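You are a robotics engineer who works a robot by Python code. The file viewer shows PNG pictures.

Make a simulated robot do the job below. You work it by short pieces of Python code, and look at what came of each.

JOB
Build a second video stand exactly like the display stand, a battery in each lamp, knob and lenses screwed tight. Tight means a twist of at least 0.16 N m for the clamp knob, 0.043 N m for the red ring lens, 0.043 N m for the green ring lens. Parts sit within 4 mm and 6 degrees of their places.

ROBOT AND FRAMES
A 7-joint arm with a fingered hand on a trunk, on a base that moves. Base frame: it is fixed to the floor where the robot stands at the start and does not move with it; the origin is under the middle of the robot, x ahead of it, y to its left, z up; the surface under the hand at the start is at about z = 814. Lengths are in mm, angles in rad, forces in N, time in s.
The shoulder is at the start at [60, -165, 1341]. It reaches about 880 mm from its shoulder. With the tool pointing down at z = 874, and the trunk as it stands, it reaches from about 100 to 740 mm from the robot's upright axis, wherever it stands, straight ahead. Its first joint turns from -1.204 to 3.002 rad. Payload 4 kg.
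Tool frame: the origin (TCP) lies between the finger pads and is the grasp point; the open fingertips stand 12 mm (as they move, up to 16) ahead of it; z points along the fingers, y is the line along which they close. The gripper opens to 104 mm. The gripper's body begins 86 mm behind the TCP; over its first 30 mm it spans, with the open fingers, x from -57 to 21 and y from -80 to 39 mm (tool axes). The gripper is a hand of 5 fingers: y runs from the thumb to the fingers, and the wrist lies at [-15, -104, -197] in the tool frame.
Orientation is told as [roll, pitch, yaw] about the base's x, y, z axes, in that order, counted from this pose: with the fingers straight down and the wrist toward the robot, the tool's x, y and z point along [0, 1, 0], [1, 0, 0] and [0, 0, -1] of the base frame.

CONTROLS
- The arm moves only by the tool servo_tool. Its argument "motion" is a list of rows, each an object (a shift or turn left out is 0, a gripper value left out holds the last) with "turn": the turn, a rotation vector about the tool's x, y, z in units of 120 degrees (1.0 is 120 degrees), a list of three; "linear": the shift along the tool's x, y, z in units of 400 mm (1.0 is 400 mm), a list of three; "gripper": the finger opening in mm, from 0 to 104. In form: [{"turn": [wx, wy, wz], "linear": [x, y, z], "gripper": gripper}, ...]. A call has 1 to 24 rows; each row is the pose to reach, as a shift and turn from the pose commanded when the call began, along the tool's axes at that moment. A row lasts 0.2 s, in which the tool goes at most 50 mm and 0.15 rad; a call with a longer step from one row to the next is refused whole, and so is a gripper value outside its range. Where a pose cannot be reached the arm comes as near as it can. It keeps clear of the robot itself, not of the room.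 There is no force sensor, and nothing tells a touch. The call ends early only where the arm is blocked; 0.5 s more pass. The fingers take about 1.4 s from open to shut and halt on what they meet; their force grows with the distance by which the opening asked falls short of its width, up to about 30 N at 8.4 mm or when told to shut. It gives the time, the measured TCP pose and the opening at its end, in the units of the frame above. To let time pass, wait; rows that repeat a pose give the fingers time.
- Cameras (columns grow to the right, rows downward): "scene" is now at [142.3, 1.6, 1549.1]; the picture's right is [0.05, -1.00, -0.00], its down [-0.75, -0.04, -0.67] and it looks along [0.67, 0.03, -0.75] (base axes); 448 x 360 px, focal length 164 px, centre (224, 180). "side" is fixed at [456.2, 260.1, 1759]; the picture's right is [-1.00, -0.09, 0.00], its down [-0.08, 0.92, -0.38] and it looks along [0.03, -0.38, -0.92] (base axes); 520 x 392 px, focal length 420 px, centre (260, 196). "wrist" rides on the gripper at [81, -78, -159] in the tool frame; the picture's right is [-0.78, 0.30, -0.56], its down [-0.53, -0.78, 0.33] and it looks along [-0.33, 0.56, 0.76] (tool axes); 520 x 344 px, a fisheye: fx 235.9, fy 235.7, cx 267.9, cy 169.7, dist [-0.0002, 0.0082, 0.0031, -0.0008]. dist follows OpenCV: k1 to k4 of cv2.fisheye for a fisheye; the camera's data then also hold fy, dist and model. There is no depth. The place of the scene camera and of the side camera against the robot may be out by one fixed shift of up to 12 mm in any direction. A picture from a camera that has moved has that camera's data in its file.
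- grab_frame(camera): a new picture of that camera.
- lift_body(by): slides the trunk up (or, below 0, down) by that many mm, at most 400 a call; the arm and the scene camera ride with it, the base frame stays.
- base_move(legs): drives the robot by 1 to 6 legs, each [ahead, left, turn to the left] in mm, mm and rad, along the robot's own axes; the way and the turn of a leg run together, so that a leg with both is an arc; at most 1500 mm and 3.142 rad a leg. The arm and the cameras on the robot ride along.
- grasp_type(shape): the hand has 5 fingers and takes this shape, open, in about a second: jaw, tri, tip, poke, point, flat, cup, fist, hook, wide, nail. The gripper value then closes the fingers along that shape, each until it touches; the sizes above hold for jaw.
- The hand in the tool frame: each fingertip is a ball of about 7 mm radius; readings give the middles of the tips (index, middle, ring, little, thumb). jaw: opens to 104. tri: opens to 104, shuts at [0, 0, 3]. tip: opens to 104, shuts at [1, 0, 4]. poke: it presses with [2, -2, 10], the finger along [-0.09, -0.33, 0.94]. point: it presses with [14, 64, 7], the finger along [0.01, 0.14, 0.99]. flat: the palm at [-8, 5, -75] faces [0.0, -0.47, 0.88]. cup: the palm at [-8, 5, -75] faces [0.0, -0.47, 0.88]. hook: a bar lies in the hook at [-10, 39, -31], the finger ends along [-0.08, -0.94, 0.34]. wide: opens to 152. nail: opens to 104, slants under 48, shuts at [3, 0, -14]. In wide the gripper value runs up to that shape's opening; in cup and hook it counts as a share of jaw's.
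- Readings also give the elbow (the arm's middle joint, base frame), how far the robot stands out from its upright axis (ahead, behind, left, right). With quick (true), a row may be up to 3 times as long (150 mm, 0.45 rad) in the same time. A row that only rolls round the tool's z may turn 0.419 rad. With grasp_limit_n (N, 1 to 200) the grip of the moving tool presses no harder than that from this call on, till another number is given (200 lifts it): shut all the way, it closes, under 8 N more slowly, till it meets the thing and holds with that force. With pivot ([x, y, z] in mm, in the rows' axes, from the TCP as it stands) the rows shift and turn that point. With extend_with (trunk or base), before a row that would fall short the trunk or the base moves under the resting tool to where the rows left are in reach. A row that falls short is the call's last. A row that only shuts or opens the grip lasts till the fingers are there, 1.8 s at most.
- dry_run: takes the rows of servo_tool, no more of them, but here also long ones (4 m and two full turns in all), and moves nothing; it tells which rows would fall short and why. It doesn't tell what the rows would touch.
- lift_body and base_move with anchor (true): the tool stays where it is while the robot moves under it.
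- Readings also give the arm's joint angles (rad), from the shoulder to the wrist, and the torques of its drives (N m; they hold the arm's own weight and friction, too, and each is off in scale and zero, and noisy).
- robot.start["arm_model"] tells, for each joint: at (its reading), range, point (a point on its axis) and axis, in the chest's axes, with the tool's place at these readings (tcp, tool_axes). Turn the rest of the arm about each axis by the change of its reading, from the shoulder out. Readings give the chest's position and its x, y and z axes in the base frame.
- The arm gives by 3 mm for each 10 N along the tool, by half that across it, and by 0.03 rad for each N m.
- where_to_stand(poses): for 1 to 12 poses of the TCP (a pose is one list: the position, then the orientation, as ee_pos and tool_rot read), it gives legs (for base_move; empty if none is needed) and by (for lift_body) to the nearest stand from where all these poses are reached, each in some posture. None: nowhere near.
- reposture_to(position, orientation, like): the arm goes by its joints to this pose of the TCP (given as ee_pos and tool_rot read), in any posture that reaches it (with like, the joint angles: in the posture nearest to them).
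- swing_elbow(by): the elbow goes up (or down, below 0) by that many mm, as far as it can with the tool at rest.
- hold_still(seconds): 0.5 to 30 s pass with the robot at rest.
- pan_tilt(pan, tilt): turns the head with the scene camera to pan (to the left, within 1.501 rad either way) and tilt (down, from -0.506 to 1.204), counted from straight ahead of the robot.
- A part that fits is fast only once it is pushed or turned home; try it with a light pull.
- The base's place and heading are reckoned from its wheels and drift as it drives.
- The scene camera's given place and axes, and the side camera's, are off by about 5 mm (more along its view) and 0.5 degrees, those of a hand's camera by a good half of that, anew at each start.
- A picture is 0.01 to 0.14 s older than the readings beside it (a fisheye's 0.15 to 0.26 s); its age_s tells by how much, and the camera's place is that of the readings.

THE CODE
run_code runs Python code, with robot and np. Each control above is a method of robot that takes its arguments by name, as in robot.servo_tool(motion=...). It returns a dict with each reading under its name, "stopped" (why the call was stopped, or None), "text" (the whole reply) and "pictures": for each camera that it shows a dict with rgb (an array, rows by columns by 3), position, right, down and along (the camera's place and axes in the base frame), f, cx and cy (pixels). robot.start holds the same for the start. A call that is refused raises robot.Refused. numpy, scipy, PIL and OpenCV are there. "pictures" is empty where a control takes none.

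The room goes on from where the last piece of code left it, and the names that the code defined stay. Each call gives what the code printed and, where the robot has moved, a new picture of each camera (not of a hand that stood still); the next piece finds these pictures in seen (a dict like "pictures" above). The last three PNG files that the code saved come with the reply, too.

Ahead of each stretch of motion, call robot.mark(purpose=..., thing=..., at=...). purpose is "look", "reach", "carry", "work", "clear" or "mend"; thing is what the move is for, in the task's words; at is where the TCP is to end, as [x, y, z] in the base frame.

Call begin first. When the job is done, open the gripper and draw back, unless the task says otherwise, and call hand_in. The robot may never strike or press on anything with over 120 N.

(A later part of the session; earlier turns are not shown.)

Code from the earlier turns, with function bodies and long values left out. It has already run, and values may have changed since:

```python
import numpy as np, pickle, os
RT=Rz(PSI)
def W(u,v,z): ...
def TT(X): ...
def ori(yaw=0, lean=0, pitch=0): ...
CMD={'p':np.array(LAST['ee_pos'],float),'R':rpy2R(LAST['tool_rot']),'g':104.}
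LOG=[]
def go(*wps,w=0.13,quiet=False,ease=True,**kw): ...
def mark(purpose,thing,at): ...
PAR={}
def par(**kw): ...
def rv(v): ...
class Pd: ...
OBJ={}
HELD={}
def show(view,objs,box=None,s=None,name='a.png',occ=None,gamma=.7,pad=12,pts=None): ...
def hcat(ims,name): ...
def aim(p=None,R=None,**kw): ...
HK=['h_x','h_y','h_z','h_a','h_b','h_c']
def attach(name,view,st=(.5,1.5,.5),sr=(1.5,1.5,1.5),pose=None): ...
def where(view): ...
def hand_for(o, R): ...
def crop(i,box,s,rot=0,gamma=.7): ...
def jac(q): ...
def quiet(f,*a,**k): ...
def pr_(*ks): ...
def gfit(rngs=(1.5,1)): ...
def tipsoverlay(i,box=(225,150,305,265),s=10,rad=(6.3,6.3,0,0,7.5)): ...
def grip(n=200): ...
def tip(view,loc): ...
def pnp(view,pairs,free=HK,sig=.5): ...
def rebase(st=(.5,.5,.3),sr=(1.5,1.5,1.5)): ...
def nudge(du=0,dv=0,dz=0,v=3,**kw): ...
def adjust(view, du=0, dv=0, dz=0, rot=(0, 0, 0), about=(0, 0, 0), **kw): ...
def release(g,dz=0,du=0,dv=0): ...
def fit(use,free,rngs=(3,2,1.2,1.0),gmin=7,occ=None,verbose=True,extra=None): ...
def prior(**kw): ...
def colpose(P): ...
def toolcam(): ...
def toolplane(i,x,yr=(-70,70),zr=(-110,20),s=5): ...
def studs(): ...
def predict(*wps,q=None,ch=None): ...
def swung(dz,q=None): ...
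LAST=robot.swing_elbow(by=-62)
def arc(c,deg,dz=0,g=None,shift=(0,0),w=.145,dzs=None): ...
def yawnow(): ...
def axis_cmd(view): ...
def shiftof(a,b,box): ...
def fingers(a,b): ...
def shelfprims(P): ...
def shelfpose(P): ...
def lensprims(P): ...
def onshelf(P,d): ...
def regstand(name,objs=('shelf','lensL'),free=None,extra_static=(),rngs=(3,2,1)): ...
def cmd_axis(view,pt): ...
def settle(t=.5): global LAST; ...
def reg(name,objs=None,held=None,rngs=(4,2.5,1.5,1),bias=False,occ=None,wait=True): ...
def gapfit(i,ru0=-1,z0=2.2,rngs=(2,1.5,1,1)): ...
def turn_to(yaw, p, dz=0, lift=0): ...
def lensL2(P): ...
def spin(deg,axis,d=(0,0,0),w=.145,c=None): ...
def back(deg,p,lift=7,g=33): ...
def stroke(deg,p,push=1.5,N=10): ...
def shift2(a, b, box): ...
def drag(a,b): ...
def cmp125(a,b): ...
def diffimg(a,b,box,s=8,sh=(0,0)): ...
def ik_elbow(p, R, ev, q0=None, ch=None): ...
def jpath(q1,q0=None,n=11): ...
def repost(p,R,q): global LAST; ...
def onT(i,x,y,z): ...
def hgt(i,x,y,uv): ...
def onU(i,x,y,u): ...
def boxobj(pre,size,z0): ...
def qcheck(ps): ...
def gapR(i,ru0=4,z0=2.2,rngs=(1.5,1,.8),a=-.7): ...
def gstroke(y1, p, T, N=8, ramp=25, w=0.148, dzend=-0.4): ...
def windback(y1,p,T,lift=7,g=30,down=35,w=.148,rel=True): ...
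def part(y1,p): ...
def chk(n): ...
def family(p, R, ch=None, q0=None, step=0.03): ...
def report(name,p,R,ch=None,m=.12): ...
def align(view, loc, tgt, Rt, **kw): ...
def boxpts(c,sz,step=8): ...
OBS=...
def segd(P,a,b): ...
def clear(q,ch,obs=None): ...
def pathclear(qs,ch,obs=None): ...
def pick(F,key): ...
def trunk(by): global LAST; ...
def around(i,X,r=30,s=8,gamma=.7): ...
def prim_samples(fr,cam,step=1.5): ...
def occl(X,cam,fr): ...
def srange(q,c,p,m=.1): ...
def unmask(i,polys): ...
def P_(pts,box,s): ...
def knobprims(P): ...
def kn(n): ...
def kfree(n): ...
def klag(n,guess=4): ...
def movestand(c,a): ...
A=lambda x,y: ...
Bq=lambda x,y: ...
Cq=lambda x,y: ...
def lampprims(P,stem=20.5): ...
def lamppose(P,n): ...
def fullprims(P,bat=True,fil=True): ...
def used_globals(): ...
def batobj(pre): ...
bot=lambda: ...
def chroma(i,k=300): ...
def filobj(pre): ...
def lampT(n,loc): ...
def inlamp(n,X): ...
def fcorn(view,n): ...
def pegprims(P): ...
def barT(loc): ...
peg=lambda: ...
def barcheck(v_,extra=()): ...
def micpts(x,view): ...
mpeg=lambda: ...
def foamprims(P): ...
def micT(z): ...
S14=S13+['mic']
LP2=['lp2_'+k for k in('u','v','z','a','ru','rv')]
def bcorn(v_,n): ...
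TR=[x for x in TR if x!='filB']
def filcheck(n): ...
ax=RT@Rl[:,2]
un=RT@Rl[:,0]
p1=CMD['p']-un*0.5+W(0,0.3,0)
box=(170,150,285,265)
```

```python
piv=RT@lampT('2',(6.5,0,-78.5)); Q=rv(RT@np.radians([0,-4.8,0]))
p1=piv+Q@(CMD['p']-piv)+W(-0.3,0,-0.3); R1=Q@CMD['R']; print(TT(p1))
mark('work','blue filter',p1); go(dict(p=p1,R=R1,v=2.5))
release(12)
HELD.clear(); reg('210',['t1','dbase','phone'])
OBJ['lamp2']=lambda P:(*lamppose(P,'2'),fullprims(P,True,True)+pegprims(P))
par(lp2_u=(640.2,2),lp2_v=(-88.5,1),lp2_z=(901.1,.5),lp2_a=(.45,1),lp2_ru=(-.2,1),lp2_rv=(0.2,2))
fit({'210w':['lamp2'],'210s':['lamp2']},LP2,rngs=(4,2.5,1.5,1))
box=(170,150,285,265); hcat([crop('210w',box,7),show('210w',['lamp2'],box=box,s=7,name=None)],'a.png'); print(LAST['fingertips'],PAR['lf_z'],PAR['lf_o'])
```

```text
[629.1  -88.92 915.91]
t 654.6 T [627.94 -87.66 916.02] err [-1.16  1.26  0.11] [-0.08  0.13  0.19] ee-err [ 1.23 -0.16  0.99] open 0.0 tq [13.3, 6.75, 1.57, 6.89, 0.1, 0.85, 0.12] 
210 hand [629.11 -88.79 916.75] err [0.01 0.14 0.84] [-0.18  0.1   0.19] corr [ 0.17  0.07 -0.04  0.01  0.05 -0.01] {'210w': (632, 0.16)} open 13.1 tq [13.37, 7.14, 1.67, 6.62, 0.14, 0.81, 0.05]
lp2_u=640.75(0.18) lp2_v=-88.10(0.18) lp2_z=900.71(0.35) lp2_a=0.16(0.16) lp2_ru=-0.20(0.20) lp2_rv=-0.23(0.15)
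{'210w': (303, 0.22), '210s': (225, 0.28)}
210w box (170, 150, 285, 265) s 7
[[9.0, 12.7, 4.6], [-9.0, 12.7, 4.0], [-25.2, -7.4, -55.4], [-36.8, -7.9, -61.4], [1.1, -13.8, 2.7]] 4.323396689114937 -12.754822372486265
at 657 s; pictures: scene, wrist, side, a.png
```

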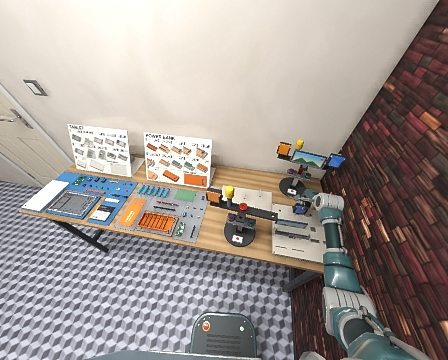

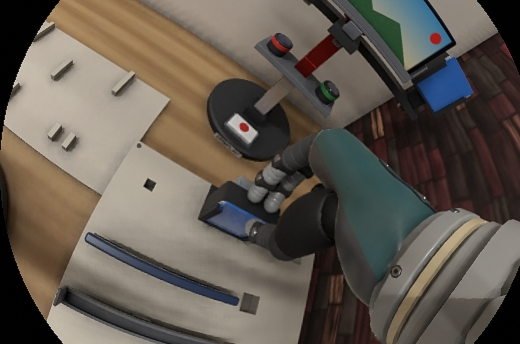

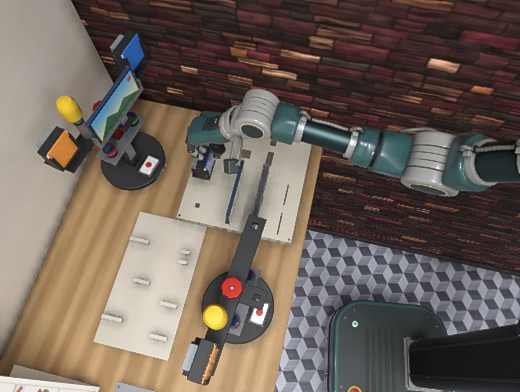

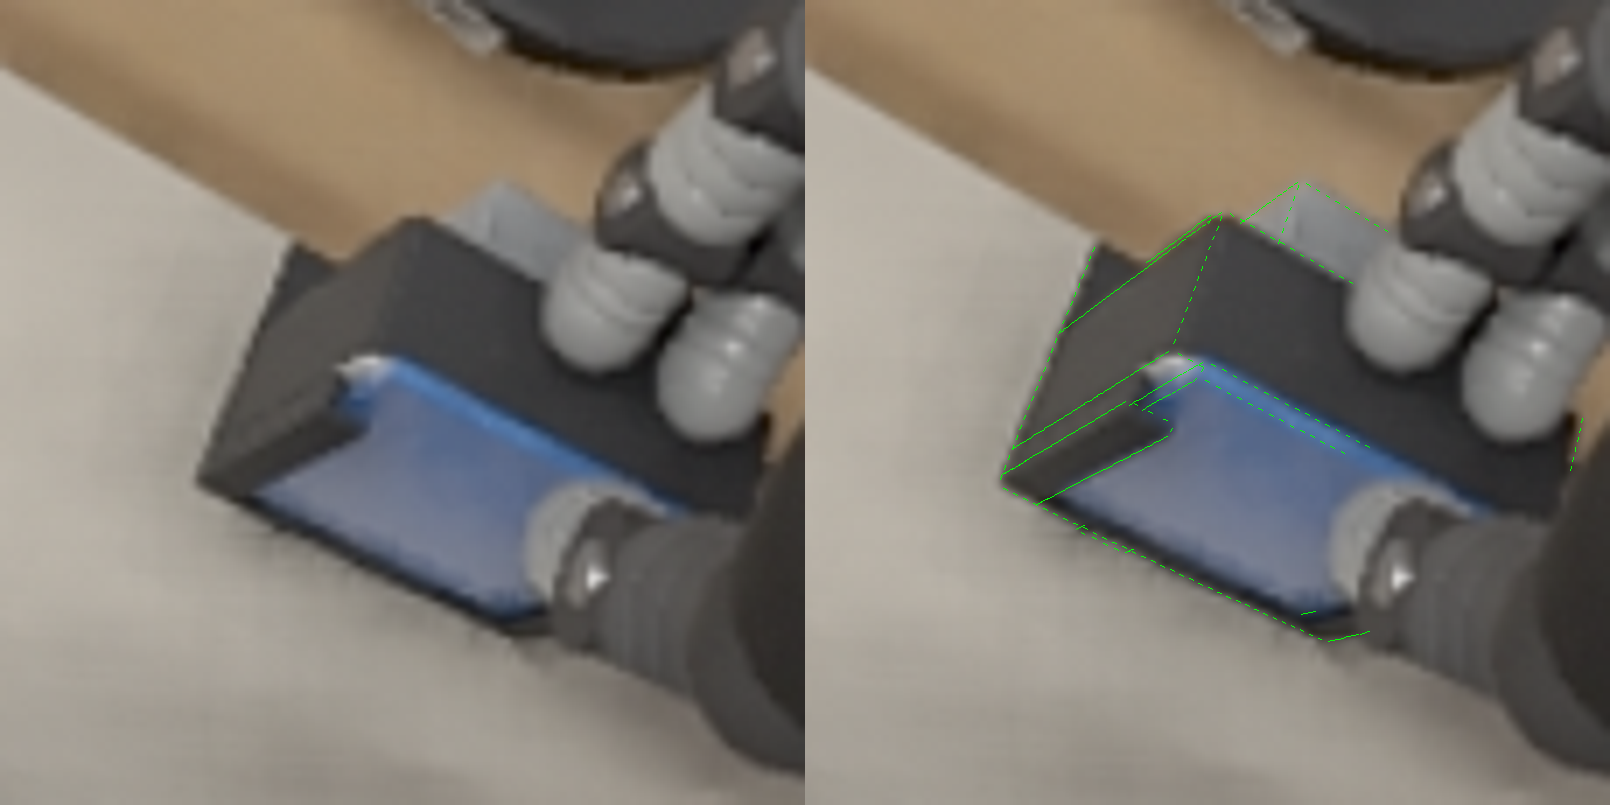

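```python
p0=CMD['p'].copy(); pp=W(615.0,-88.3,913.6)
mark('work','blue filter',pp)
go(dict(p=p0+W(-5,0,2.0),v=6,b=2),dict(p=pp+W(0,0,4),v=6,b=2),dict(p=pp,v=2))
print(LAST['fingertips'])
reg('211',['t1','dbase','phone'])
fit({'211w':['lamp2'],'211s':['lamp2']},LP2,rngs=(2.5,1.5,1))
box=(150,130,285,265); hcat([crop('211w',box,6),show('211w',['lamp2'],box=box,s=6,name=None)],'a.png')
hR=barT((0,-PAR['bar_l'],0)); print(hR)
for yaw,lean in[(90.6,20),(90.6,25),(90.6,30),(90.6,35)]:
    report('grip %d'%lean,(636.9,-87.4,890.3),ori(yaw,lean)); report('  lift',(636.9,-87.4,940),ori(yaw,lean)); report('  hole',hR+[-3.8,1,67],ori(yaw-5.3,lean)); report('  hole+',hR+[-3.8,1,97],ori(yaw-5.3,lean))
```

```text
t 657.9 T [614.98 -87.22 915.58] err [-0.02  1.08  1.98] [-0.18 -0.03  0.11] ee-err [1.07 0.09 1.8 ] open 13.3 tq [11.68, 6.75, 1.33, 5.02, 0.09, 0.59, -0.03] 
[[8.4, 12.5, 3.8], [-9.0, 12.9, 2.8], [-25.2, -7.4, -55.4], [-36.8, -7.9, -61.4], [1.1, -13.8, 2.7]]
211 hand [616.2  -88.06 915.33] err [1.2  0.24 1.73] [-0.23  0.    0.13] corr [ 0.1  -0.3   0.52  0.01  0.02 -0.04] {'211w': (709, 0.23)} open 13.0 tq [11.52, 6.72, 1.28, 5.36, 0.04, 0.49, 0.04]
lp2_u=641.07(0.19) lp2_v=-88.34(0.17) lp2_z=901.29(0.32) lp2_a=0.19(0.16) lp2_ru=0.08(0.20) lp2_rv=-0.01(0.18)
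{'211w': (306, 0.26), '211s': (228, 0.24)}
211w box (150, 130, 285, 265) s 6
[ 478.49   82.25 1023.91]
grip 20 best 0.29 [ 322. -110. 1246.] q6 -1.05 | ok v (np.float64(-110.0), np.float64(-49.0)) z (np.float64(1210.0), np.float64(1256.0))
  lift best 0.65 [ 294. -164. 1263.] q6 -1.01 | ok v (np.float64(-166.0), np.float64(7.0)) z (np.float64(1181.0), np.float64(1319.0))
  hole best 0.46 [ 155. -123. 1123.] q6 -1.52 | ok v (np.float64(-177.0), np.float64(5.0)) z (np.float64(1083.0), np.float64(1165.0))
  hole+ best 0.43 [ 172. -132. 1134.] q6 -1.56 | ok v (np.float64(-177.0), np.float64(-26.0)) z (np.float64(1093.0), np.float64(1170.0))
grip 25 best 0.49 [ 297. -140. 1238.] q6 -0.95 | ok v (np.float64(-141.0), np.float64(-18.0)) z (np.float64(1179.0), np.float64(1270.0))
  lift best 0.76 [ 273. -176. 1249.] q6 -0.95 | ok v (np.float64(-181.0), np.float64(22.0)) z (np.float64(1164.0), np.float64(1302.0))
  hole best 0.41 [ 138.  -83. 1099.] q6 -1.58 | ok v (np.float64(-180.0), np.float64(40.0)) z (np.float64(1078.0), np.float64(1162.0))
  hole+ best 0.38 [ 157.  -92. 1108.] q6 -1.63 | ok v (np.float64(-180.0), np.float64(9.0)) z (np.float64(1084.0), np.float64(1166.0))
grip 30 best 0.6 [ 274. -153. 1224.] q6 -0.89 | ok v (np.float64(-159.0), np.float64(-1.0)) z (np.float64(1161.0), np.float64(1254.0))
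  lift best 0.84 [ 249. -176. 1222.] q6 -0.95 | ok v (np.float64(-185.0), np.float64(33.0)) z (np.float64(1150.0), np.float64(1249.0))
  hole best 0.37 [ 122.  -38. 1081.] q6 -1.61 | ok v (np.float64(-184.0), np.float64(85.0)) z (np.float64(1073.0), np.float64(1160.0))
  hole+ best 0.33 [ 142.  -48. 1088.] q6 -1.68 | ok v (np.float64(-183.0), np.float64(44.0)) z (np.float64(1078.0), np.float64(1164.0))
grip 35 best 0.63 [ 244. -126. 1171.] q6 -1.03 | ok v (np.float64(-170.0), np.float64(10.0)) z (np.float64(1147.0), np.float64(1248.0))
  lift best 0.82 [ 226. -150. 1177.] q6 -1.05 | ok v (np.float64(-184.0), np.float64(41.0)) z (np.float64(1138.0), np.float64(1220.0))
  hole best 0.33 [ 110.   18. 1070.] q6 -1.66 | ok v (np.float64(-179.0), np.float64(127.0)) z (np.float64(1070.0), np.float64(1152.0))
  hole+ best 0.29 [ 128.   -2. 1075.] q6 -1.7 | ok v (np.float64(-178.0), np.float64(78.0)) z (np.float64(1074.0), np.float64(1154.0))
at 659 s; pictures: scene, wrist, side, a.png
```

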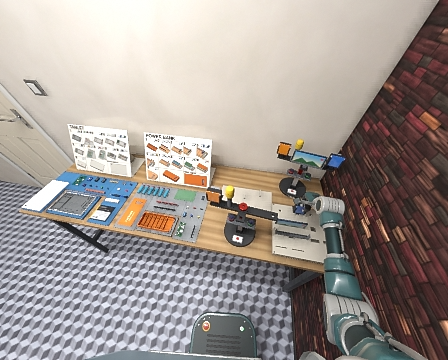

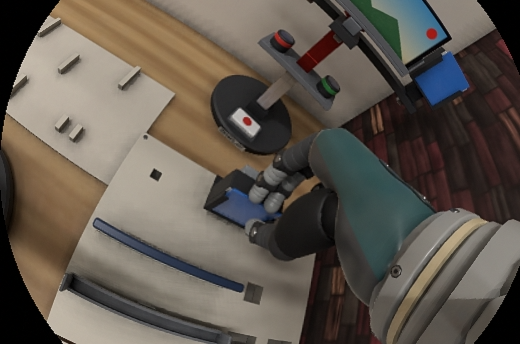

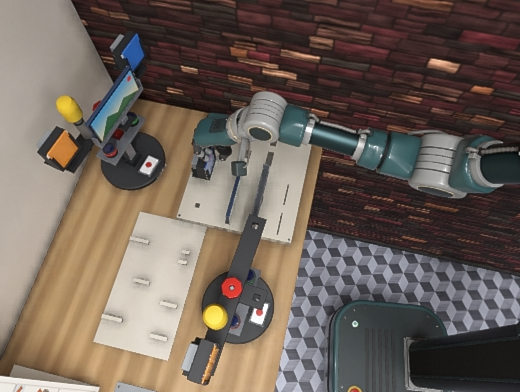

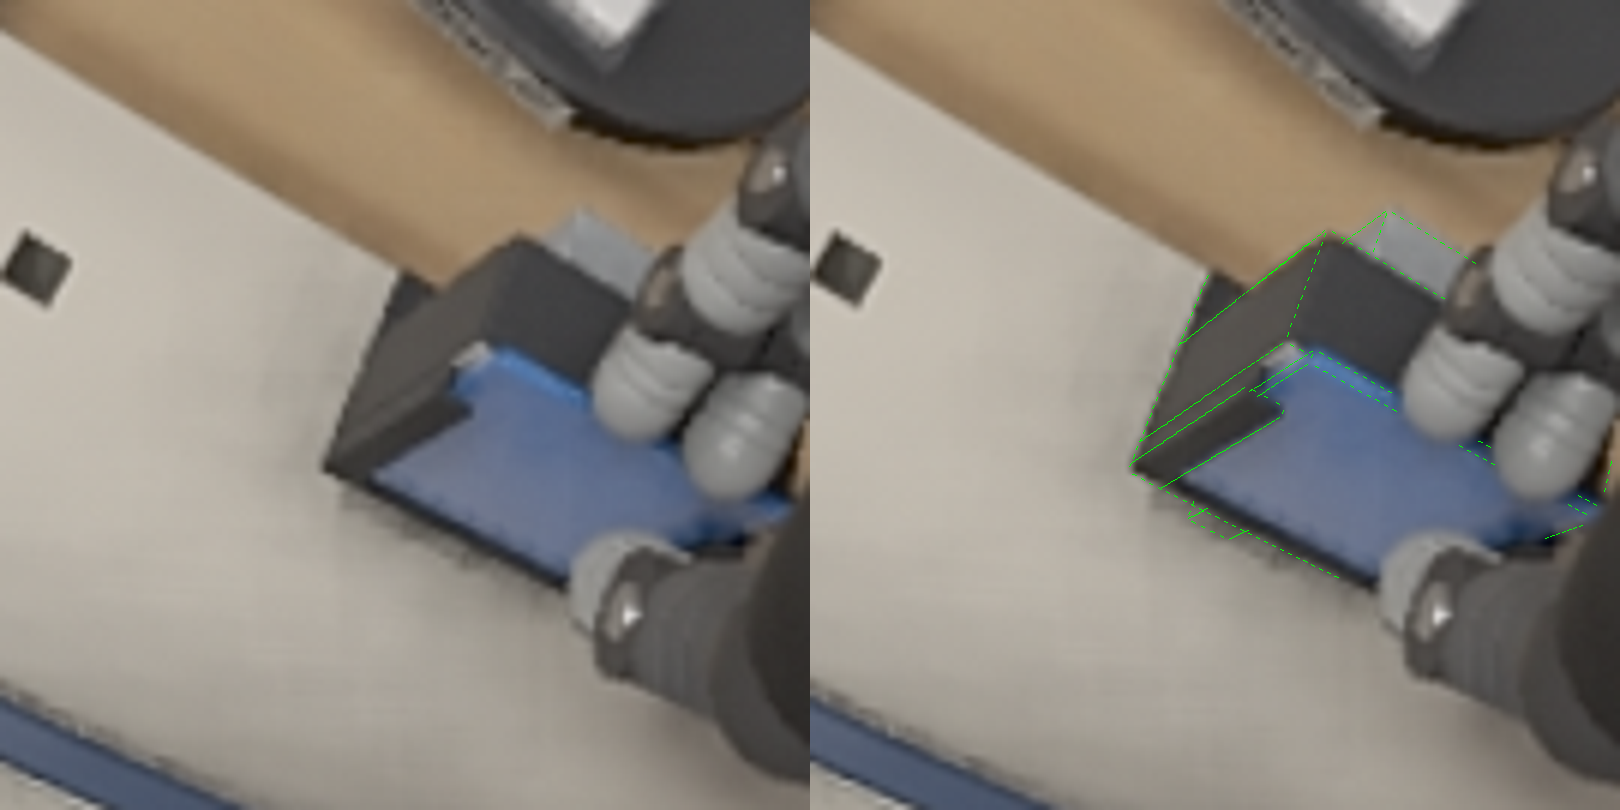

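```python
print(TT(LAST['elbow']),LAST['joint angles'])
lc=lampT('2',(0,0,0)); print(lc)
for lean in (20,24):
    Rg=ori(90.3,lean); pg=W(lc[0]-3.8,lc[1]+.7,890.3); print('lean',lean)
    w1=[dict(p=CMD['p']+W(2,0,18),v=12,b=8),dict(p=W(632,-87,945),R=ori(50,lean*.6),g=50,b=15),dict(p=pg+W(0,0,30),R=Rg,g=68,b=6),dict(p=pg,v=8)]
    qs=predict(*w1)
    Rh=ori(85,lean)
    w2=w1+[dict(p=pg+W(0,0,45)),dict(p=W(600,-50,1060),b=40),dict(p=W(500,60,1140),R=Rh,b=30),dict(p=W(*(hR+[-3.8,1,92])),R=Rh),dict(p=W(*(hR+[-3.8,1,64])),R=Rh)]
    qs=predict(*w2); pathclear(qs,np.array(LAST['chest position']))
print(OBS.keys())
```

```text
[ 179.95  -66.19 1106.4 ] [0.25, 0.37, 0.12, 1.335, 0.312, -0.934, -0.003]
[641.07 -88.34 901.29]
lean 20
end q [ 0.8   0.51 -0.19  0.33  1.31 -1.23 -2.3 ] elbow [ 311.24  -90.31 1214.41] min elbow v -128.0 min wrist v -192.0 limit margins [1.41 0.77 2.37 0.29 1.55 0.73 0.7 ]
end q [ 0.18  0.69 -0.12  2.05  1.12 -1.37 -0.99] elbow [ 157.34 -163.24 1151.23] min elbow v -172.0 min wrist v -192.0 limit margins [1.33 0.77 2.37 0.34 1.53 0.55 0.73]
clearance upper,fore,wrist,hand,cam [234. 136. 121.  44.  68.] at [17  0  0 17  0] of 30
lean 24
end q [ 0.69  0.54 -0.18  0.5   1.36 -1.19 -2.28] elbow [ 286.67 -101.57 1193.42] min elbow v -132.0 min wrist v -192.0 limit margins [1.41 0.77 2.39 0.46 1.5  0.78 0.72]
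end q [ 0.13  0.72 -0.13  2.09  1.09 -1.29 -1.  ] elbow [ 146.6  -172.62 1155.18] min elbow v -182.0 min wrist v -192.0 limit margins [1.28 0.77 2.39 0.4  1.5  0.63 0.74]
clearance upper,fore,wrist,hand,cam [241. 136. 121.  43.  68.] at [17  0  0 17  0] of 30
dict_keys(['stand', 'bar', 'tray', 'disp', 'lampL', 'mic'])
at 659 s; pictures: none, as the robot has not moved
```

```python
Rg=ori(90.3,20); pg=W(lc[0]-3.8,lc[1]+.7,890.3)
mark('reach','right lamp',pg)
go(dict(p=CMD['p']+W(2,0,18),v=12,b=8),dict(p=W(632,-87,945),R=ori(50,12),g=50,b=15),dict(p=pg+W(0,0,28),R=Rg,g=68))
reg('212',['t1','dbase','phone'],bias=True)
for k in LP2: prior(**{k:(PAR[k],1.)})
fit({'211w':['lamp2'],'210w':['lamp2'],'212w':['lamp2'],'212s':['lamp2']},LP2,rngs=(2.5,1.5,1))
show('212w',['lamp2'],pad=30); print(LAST['fingertips'],TT(LAST['elbow']))
```

```text
t 662.1 T [639.45 -87.11 919.15] err [2.19 0.54 0.85] [ 0.46 -0.07 -0.07] ee-err [ 1.6  -0.47  0.3 ] open 68.3 tq [16.22, 8.39, 1.83, 5.09, 0.88, 0.04, 0.12] 
212 hand [639.95 -88.95 918.  ] err [ 2.68 -1.31 -0.3 ] [ 0.12 -0.04 -0.17] corr [-0.24  0.85  0.27 -0.09 -0.12 -0.09] {'212w': (762, 0.21)} open 68.4 tq [16.27, 7.85, 2.3, 5.36, 0.97, 0.02, 0.15]
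lp2_u=641.30(0.09) lp2_v=-88.41(0.08) lp2_z=900.92(0.13) lp2_a=0.43(0.10) lp2_ru=-0.11(0.11) lp2_rv=-0.05(0.10)
{'211w': (309, 0.26), '210w': (309, 0.48), '212w': (443, 0.33), '212s': (185, 0.39)}
212w box (154, 146, 293, 279) s 9
[[9.2, 41.7, 4.2], [-8.2, 40.5, 5.0], [-25.2, -7.4, -55.4], [-36.8, -7.9, -61.4], [-0.2, -42.1, 3.5]] [ 282.99 -110.31 1197.4 ]
at 663 s; pictures: scene, wrist, side, a.png
```

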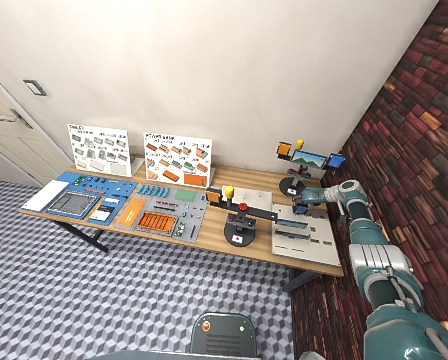

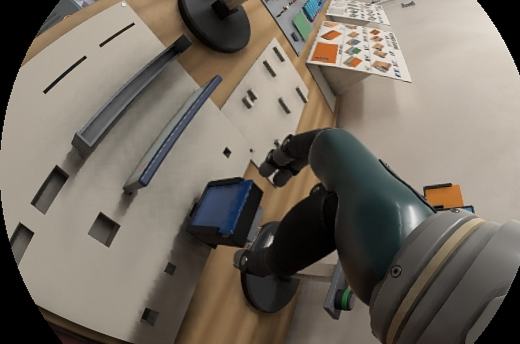

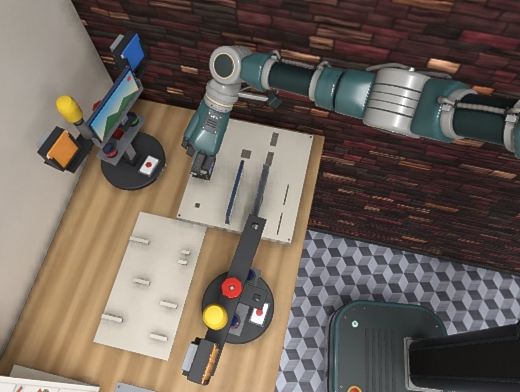

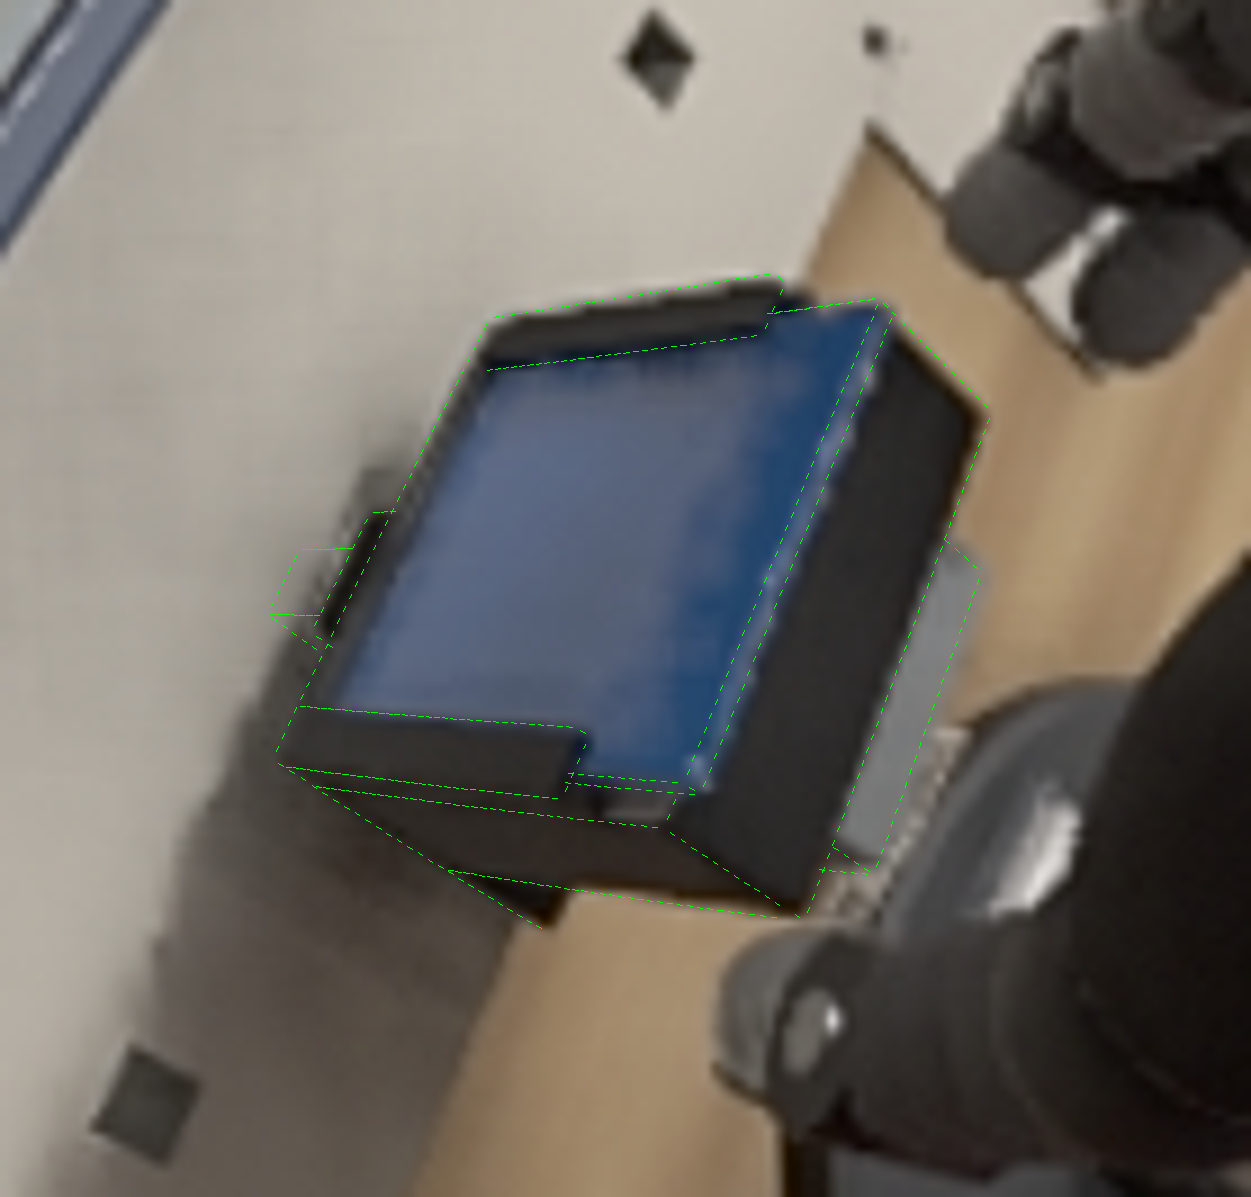

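```python
lc=lampT('2',(0,0,0)); Rg=ori(90.4,20); pg=W(lc[0]-3.8,lc[1]+.7,890.5)
go(aim(pg+W(0.3,0,14),Rg,v=8,b=4),aim(pg+W(0.5,0,0),Rg,v=6))
reg('213',['t1','dbase','phone','lamp2'],bias=True); print(TT(pg),LAST['fingertips'])
show('213w',['lamp2'],pad=30)
```

```text
t 664.6 T [635.76 -86.93 890.12] err [ 0.44 -0.54 -0.68] [0.1  0.   0.09] ee-err [-0.88 -1.01 -1.3 ] open 68.4 tq [16.89, 7.95, 1.79, 5.07, 1.01, -0.1, 0.06] 
213 hand [636.29 -87.42 889.85] err [ 0.97 -1.02 -0.96] [-0.01 -0.11  0.07] corr [ 0.34  0.52  0.64 -0.05 -0.03 -0.09] {'213w': (893, 0.28)} open 68.4 tq [16.81, 7.88, 1.67, 5.36, 0.96, -0.06, 0.13]
[637.5  -87.71 890.5 ] [[9.2, 41.7, 4.2], [-8.2, 40.5, 5.0], [-25.2, -7.4, -55.4], [-36.8, -7.9, -61.4], [-0.2, -42.1, 3.5]]
213w box (169, 147, 319, 283) s 8
at 665 s; pictures: scene, wrist, side, a.png
```

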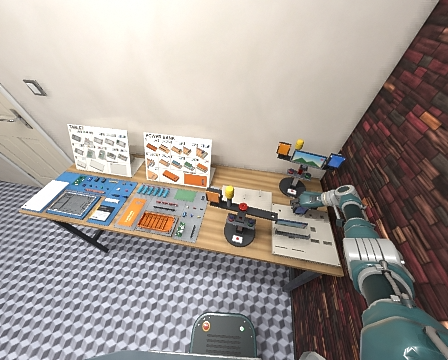

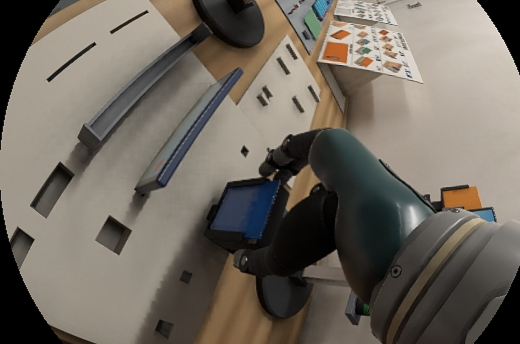

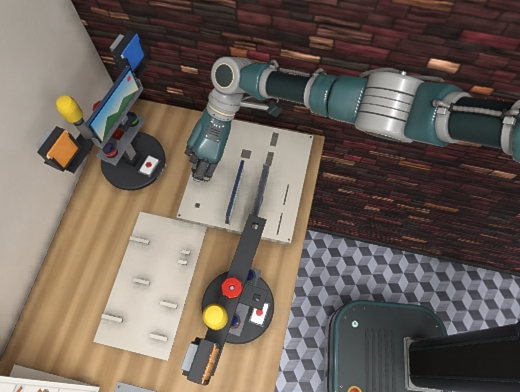

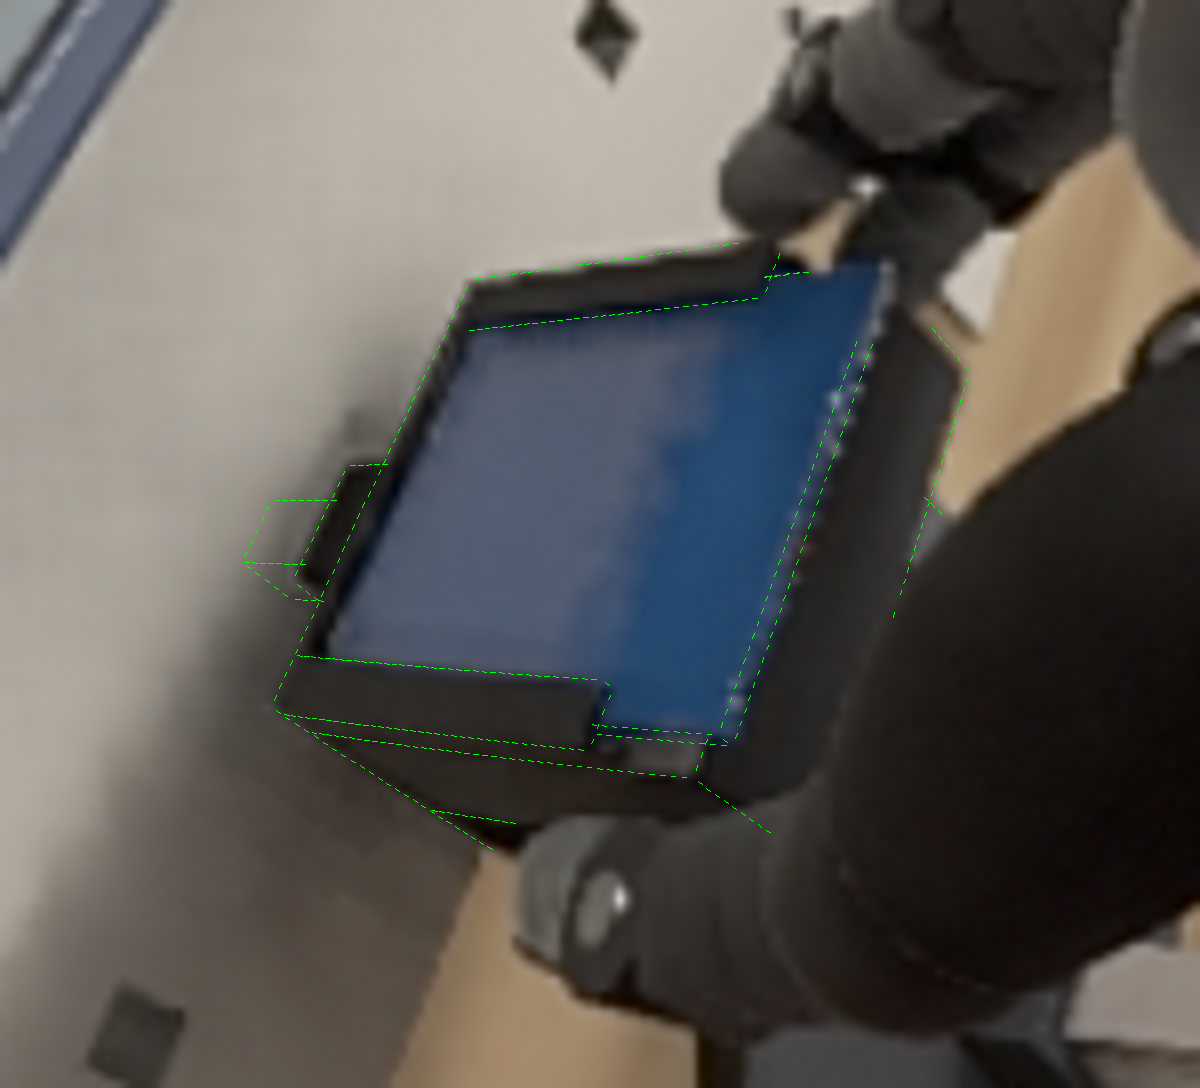

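```python
grip(18)
reg('214',['t1','dbase','phone'])
for k in LP2: prior(**{k:(PAR[k],1.)})
fit({'214w':['lamp2'],'214s':['lamp2']},LP2,rngs=(2.5,1.5,1))
attach('lamp2','214w')
mark('carry','right lamp',W(*(hR+[-3.8,1,66])))
go(dict(p=CMD['p']+W(0,0,18),v=6),dict(p=CMD['p']+W(0,0,45),v=14))
reg('215',['t1','dbase','phone'],held='lamp2')
fit({'215w':['lamp2'],'215s':['lamp2']},HK,rngs=(4,2.5,1.5,1)); where('215w')
show('215w',['lamp2'],pad=30); print(LAST['fingertips'])
```

```text
t 666.2 T [635.85 -86.36 890.58] err [ 0.53  0.04 -0.22] [ 0.11 -0.02  0.07] ee-err [ 0.02  0.53 -0.5 ] open 53.9 tq [17.42, 7.42, 1.6, 5.02, 1.01, -0.01, 0.07] 
[[9.4, 34.6, 4.5], [-8.0, 33.3, 4.5], [-24.7, -6.8, -58.4], [-35.7, -7.3, -64.1], [-0.6, -36.9, 2.5]]
214 hand [635.9  -87.26 889.82] err [ 0.59 -0.86 -0.98] [-0.11 -0.02  0.07] corr [-0.33  0.86 -0.13 -0.07 -0.15 -0.1 ] {'214w': (638, 0.22)} open 51.8 tq [16.87, 7.41, 1.72, 5.18, 1.03, -0.1, 0.08]
lp2_u=641.44(0.17) lp2_v=-87.93(0.15) lp2_z=901.11(0.18) lp2_a=0.41(0.19) lp2_ru=0.02(0.17) lp2_rv=0.10(0.14)
{'214w': (314, 0.26), '214s': (163, 0.4)}
in hand [-9.05 -0.78 -8.72]
t 669.0 T [636.21 -86.63 936.65] err [ 0.9  -0.23  0.85] [ 0.03 -0.01  0.01] ee-err [0.31 0.57 0.8 ] open 51.8 tq [17.17, 8.32, 2.55, 5.37, 1.09, 0.02, 0.04] 
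215 hand [636.72 -86.73 935.74] err [ 1.4  -0.34 -0.06] [-0.09 -0.02  0.05] corr [-0.17  0.97  0.72 -0.04 -0.11 -0.07] {'215w': (753, 0.24)} open 51.8 tq [16.75, 8.66, 2.7, 5.51, 1.12, 0.13, 0.06]
h_x=-0.33(0.11) h_y=-0.02(0.13) h_z=0.30(0.19) h_a=0.11(0.13) h_b=1.39(0.13) h_c=-0.23(0.18)
{'215w': (332, 0.24), '215s': (177, 0.34)}
held at [642.66 -87.43 946.87] rot [0.15 1.49 0.16]
215w box (169, 148, 320, 283) s 8
[[9.4, 34.6, 4.5], [-9.5, 32.9, 4.3], [-25.3, -3.6, -65.6], [-37.0, -5.2, -71.0], [-0.6, -36.9, 2.5]]
at 670 s; pictures: scene, wrist, side, a.png
```

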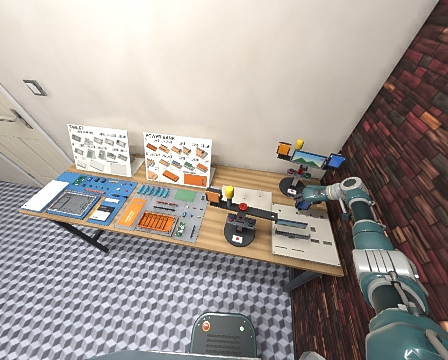

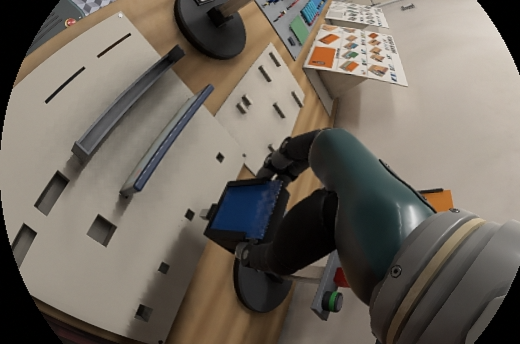

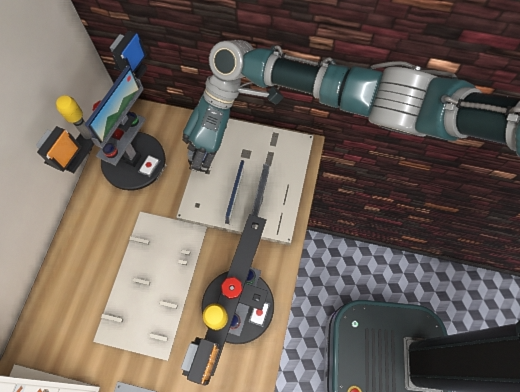

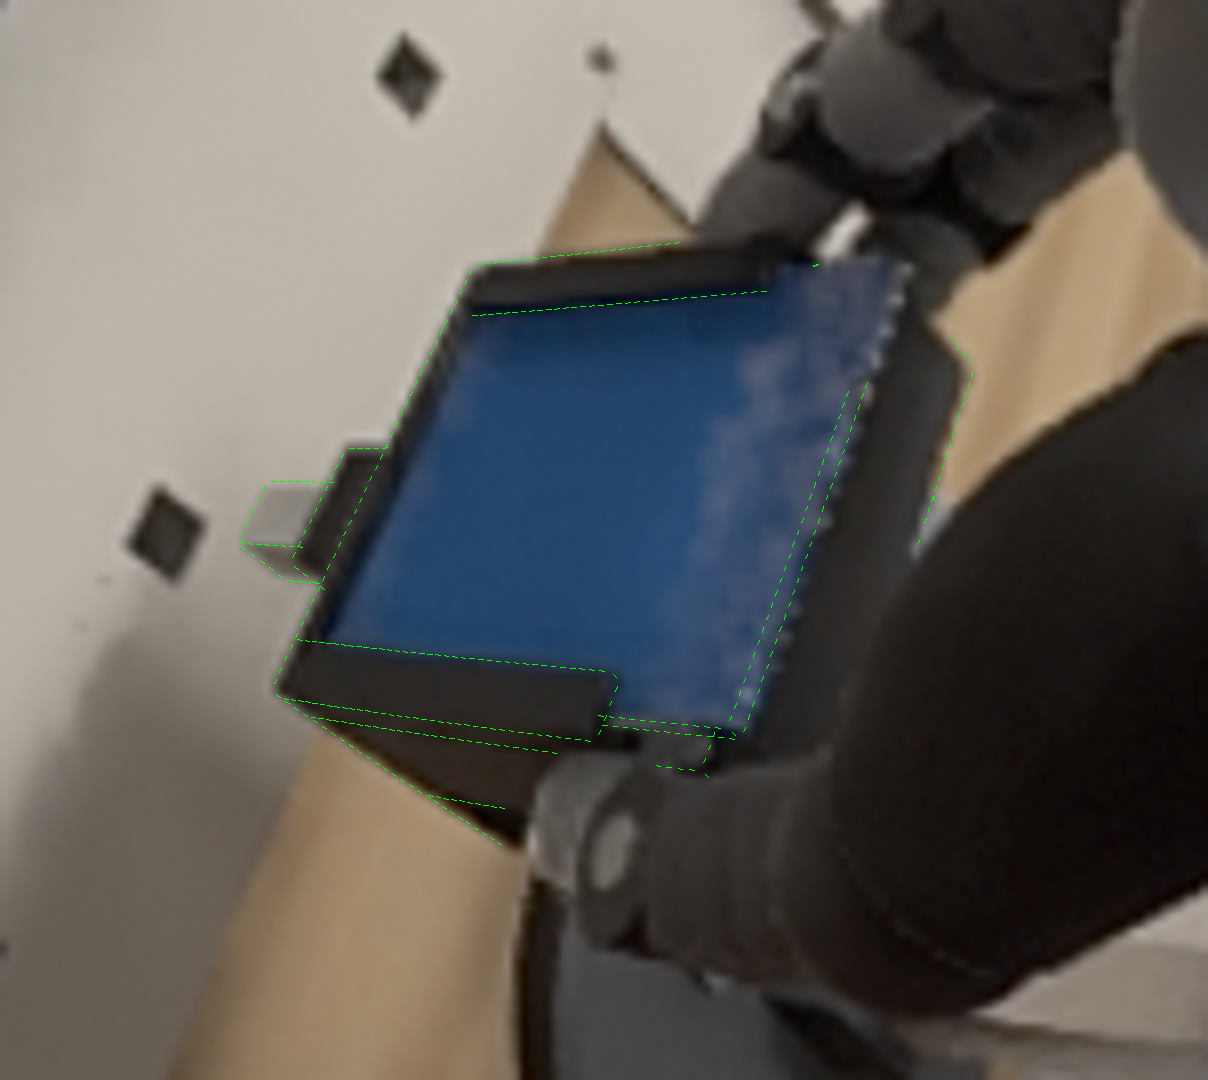

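```python
print([(k,round(PAR[k],1)) for k in PAR if k.startswith(('lpR_','lpL_','lpdR','lpdL'))])
Rb=OBJ['bar'](Pd(PAR))[1]; hR=barT((0,-PAR['bar_l'],0))
o=hR+[0,0,8]-Rb@np.array(peg()); ph,Rh=hand_for(o,Rb); print(TT(ph),TT(Rh[:,2]))
wps=[dict(p=W(610,-60,1050),b=45),dict(p=ph+W(22,-26,22),R=Rh,b=20),dict(p=ph,R=Rh,v=20)]
qs=predict(*wps)
mark('carry','right lamp',ph-W(0,0,25)); go(*wps)
reg('216',S14,held='lamp2',occ=None,bias=True)
for k in HK: prior(**{k:(PAR[k],1.5)})
fit({'216w':['lamp2'],'216s':['lamp2']},HK,rngs=(4,2.5,1.5,1)); where('216w'); print(tip('216w',peg()),hR, TT(LAST['elbow']))
show('216w',['lamp2','bar'],box=(130,100,330,290))
```

```text
[('lpL_u', 859.8), ('lpL_v', 36.4), ('lpL_z', 1101.8), ('lpL_a', -12.1), ('lpL_ru', 0.1), ('lpL_rv', -0.2), ('lpR_u', 809.0), ('lpR_v', -201.0), ('lpR_z', 1102.3), ('lpR_a', -12.3), ('lpR_ru', -0.1), ('lpR_rv', -0.2)]
[ 473.33   83.33 1116.03] [ 0.36 -0.03 -0.93]
end q [ 0.21  0.71 -0.11  2.11  1.14 -1.42 -0.94] elbow [ 168.   -168.41 1157.76] min elbow v -177.0 min wrist v -187.0 limit margins [1.36 1.02 2.39 0.41 1.52 0.56 1.03]
t 672.2 T [ 474.1    82.57 1116.22] err [ 0.77 -0.75  0.19] [ 0.24  0.09 -0.15] ee-err [-0.27 -0.66 -1.13] open 51.9 tq [10.91, 6.97, 4.05, 4.34, 0.58, 0.84, 0.1] 
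216 hand [ 473.14   81.92 1115.88] err [-0.18 -1.41 -0.16] [ 0.13  0.07 -0.08] corr [-0.32  0.32 -0.76 -0.02 -0.05 -0.05] {'216w': (1481, 0.16)} open 51.9 tq [10.91, 7.41, 4.47, 4.22, 0.55, 0.9, 0.05]
h_x=-1.41(0.10) h_y=0.62(0.12) h_z=1.43(0.17) h_a=-0.50(0.14) h_b=2.33(0.13) h_c=0.79(0.17)
{'216w': (316, 0.24), '216s': (199, 0.33)}
held at [ 480.23   81.21 1126.46] rot [-0.42  1.22 -4.14]
[ 478.02   80.63 1031.11] [ 478.49   82.25 1023.91] [ 165.53 -165.77 1156.5 ]
216w box (130, 100, 330, 290) s 6
at 673 s; pictures: scene, wrist, side, a.png
```

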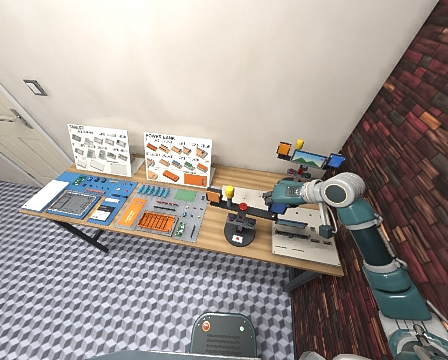

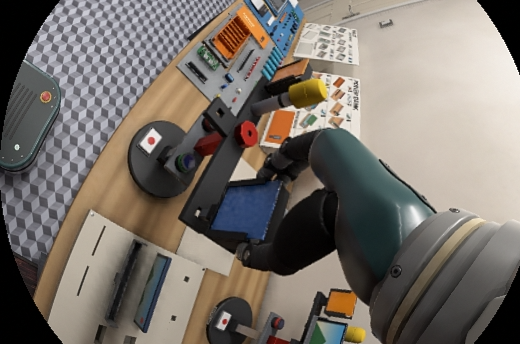

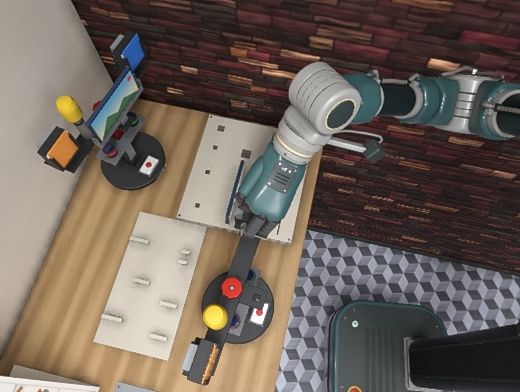

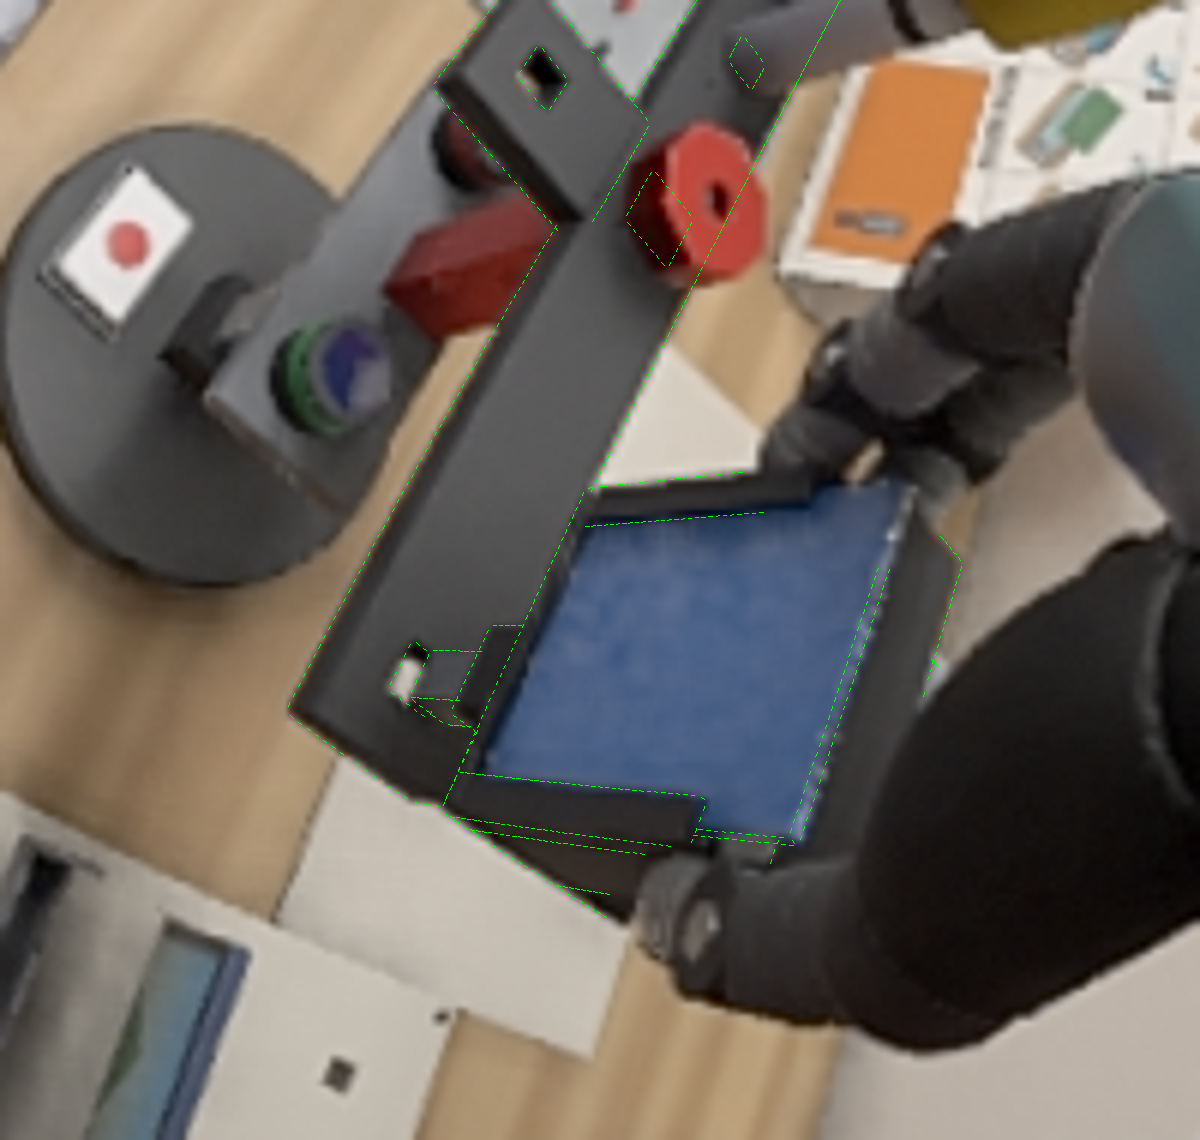

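```python
print(LAST['fingertips'])
d=align('216w',peg(),hR+[0,0,2.8],Rb,v=2); go(d)
def pegcheck(n,obj='lamp2',loc=None,tgt=None,box=(175,185,235,240)):
    reg(n,S14,held=obj)
    for k in HK: prior(**{k:(PAR[k],1.)})
    fit({n+'w':[obj],n+'s':[obj]},HK,rngs=(2.5,1.5,1)); where(n+'w'); print('tip - hole',tip(n+'w',peg() if loc is None else loc)-(hR if tgt is None else tgt))
    hcat([crop(n+'w',box,12,gamma=.55),show(n+'w',[obj,'bar'],box=box,s=12,name=None,gamma=.55)],'a.png')
pegcheck('217')
```

```text
[[8.8, 32.3, 4.4], [-8.2, 34.2, 4.5], [-25.3, -3.6, -65.6], [-37.0, -5.2, -71.0], [-0.8, -35.8, 3.0]]
shift [ 0.47  1.62 -4.39] rot [ 0.41 -1.06 -0.93]
t 673.7 T [ 474.1    83.93 1111.96] err [ 1.87 -0.52  0.41] [0.21 0.21 0.06] ee-err [ 0.97 -0.65  1.86] open 51.9 tq [10.37, 6.94, 4.3, 4.15, 0.55, 0.98, 0.04] 
217 hand [ 472.27   82.8  1112.19] err [ 0.03 -1.64  0.65] [0.05 0.31 0.08] corr [-0.89  0.09 -1.07 -0.02 -0.12 -0.03] {'217w': (1526, 0.19)} open 51.9 tq [10.61, 7.51, 4.21, 4.41, 0.51, 0.95, 0.05]
h_x=-0.73(0.10) h_y=0.44(0.12) h_z=1.49(0.18) h_a=-0.05(0.14) h_b=2.12(0.14) h_c=-0.19(0.17)
{'217w': (318, 0.23), '217s': (200, 0.4)}
held at [ 478.56   81.83 1122.56] rot [ 0.4   0.18 -5.88]
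tip - hole [-0.34  0.3   3.27]
217w box (175, 185, 235, 240) s 12
at 674 s; pictures: scene, wrist, side, a.png
```

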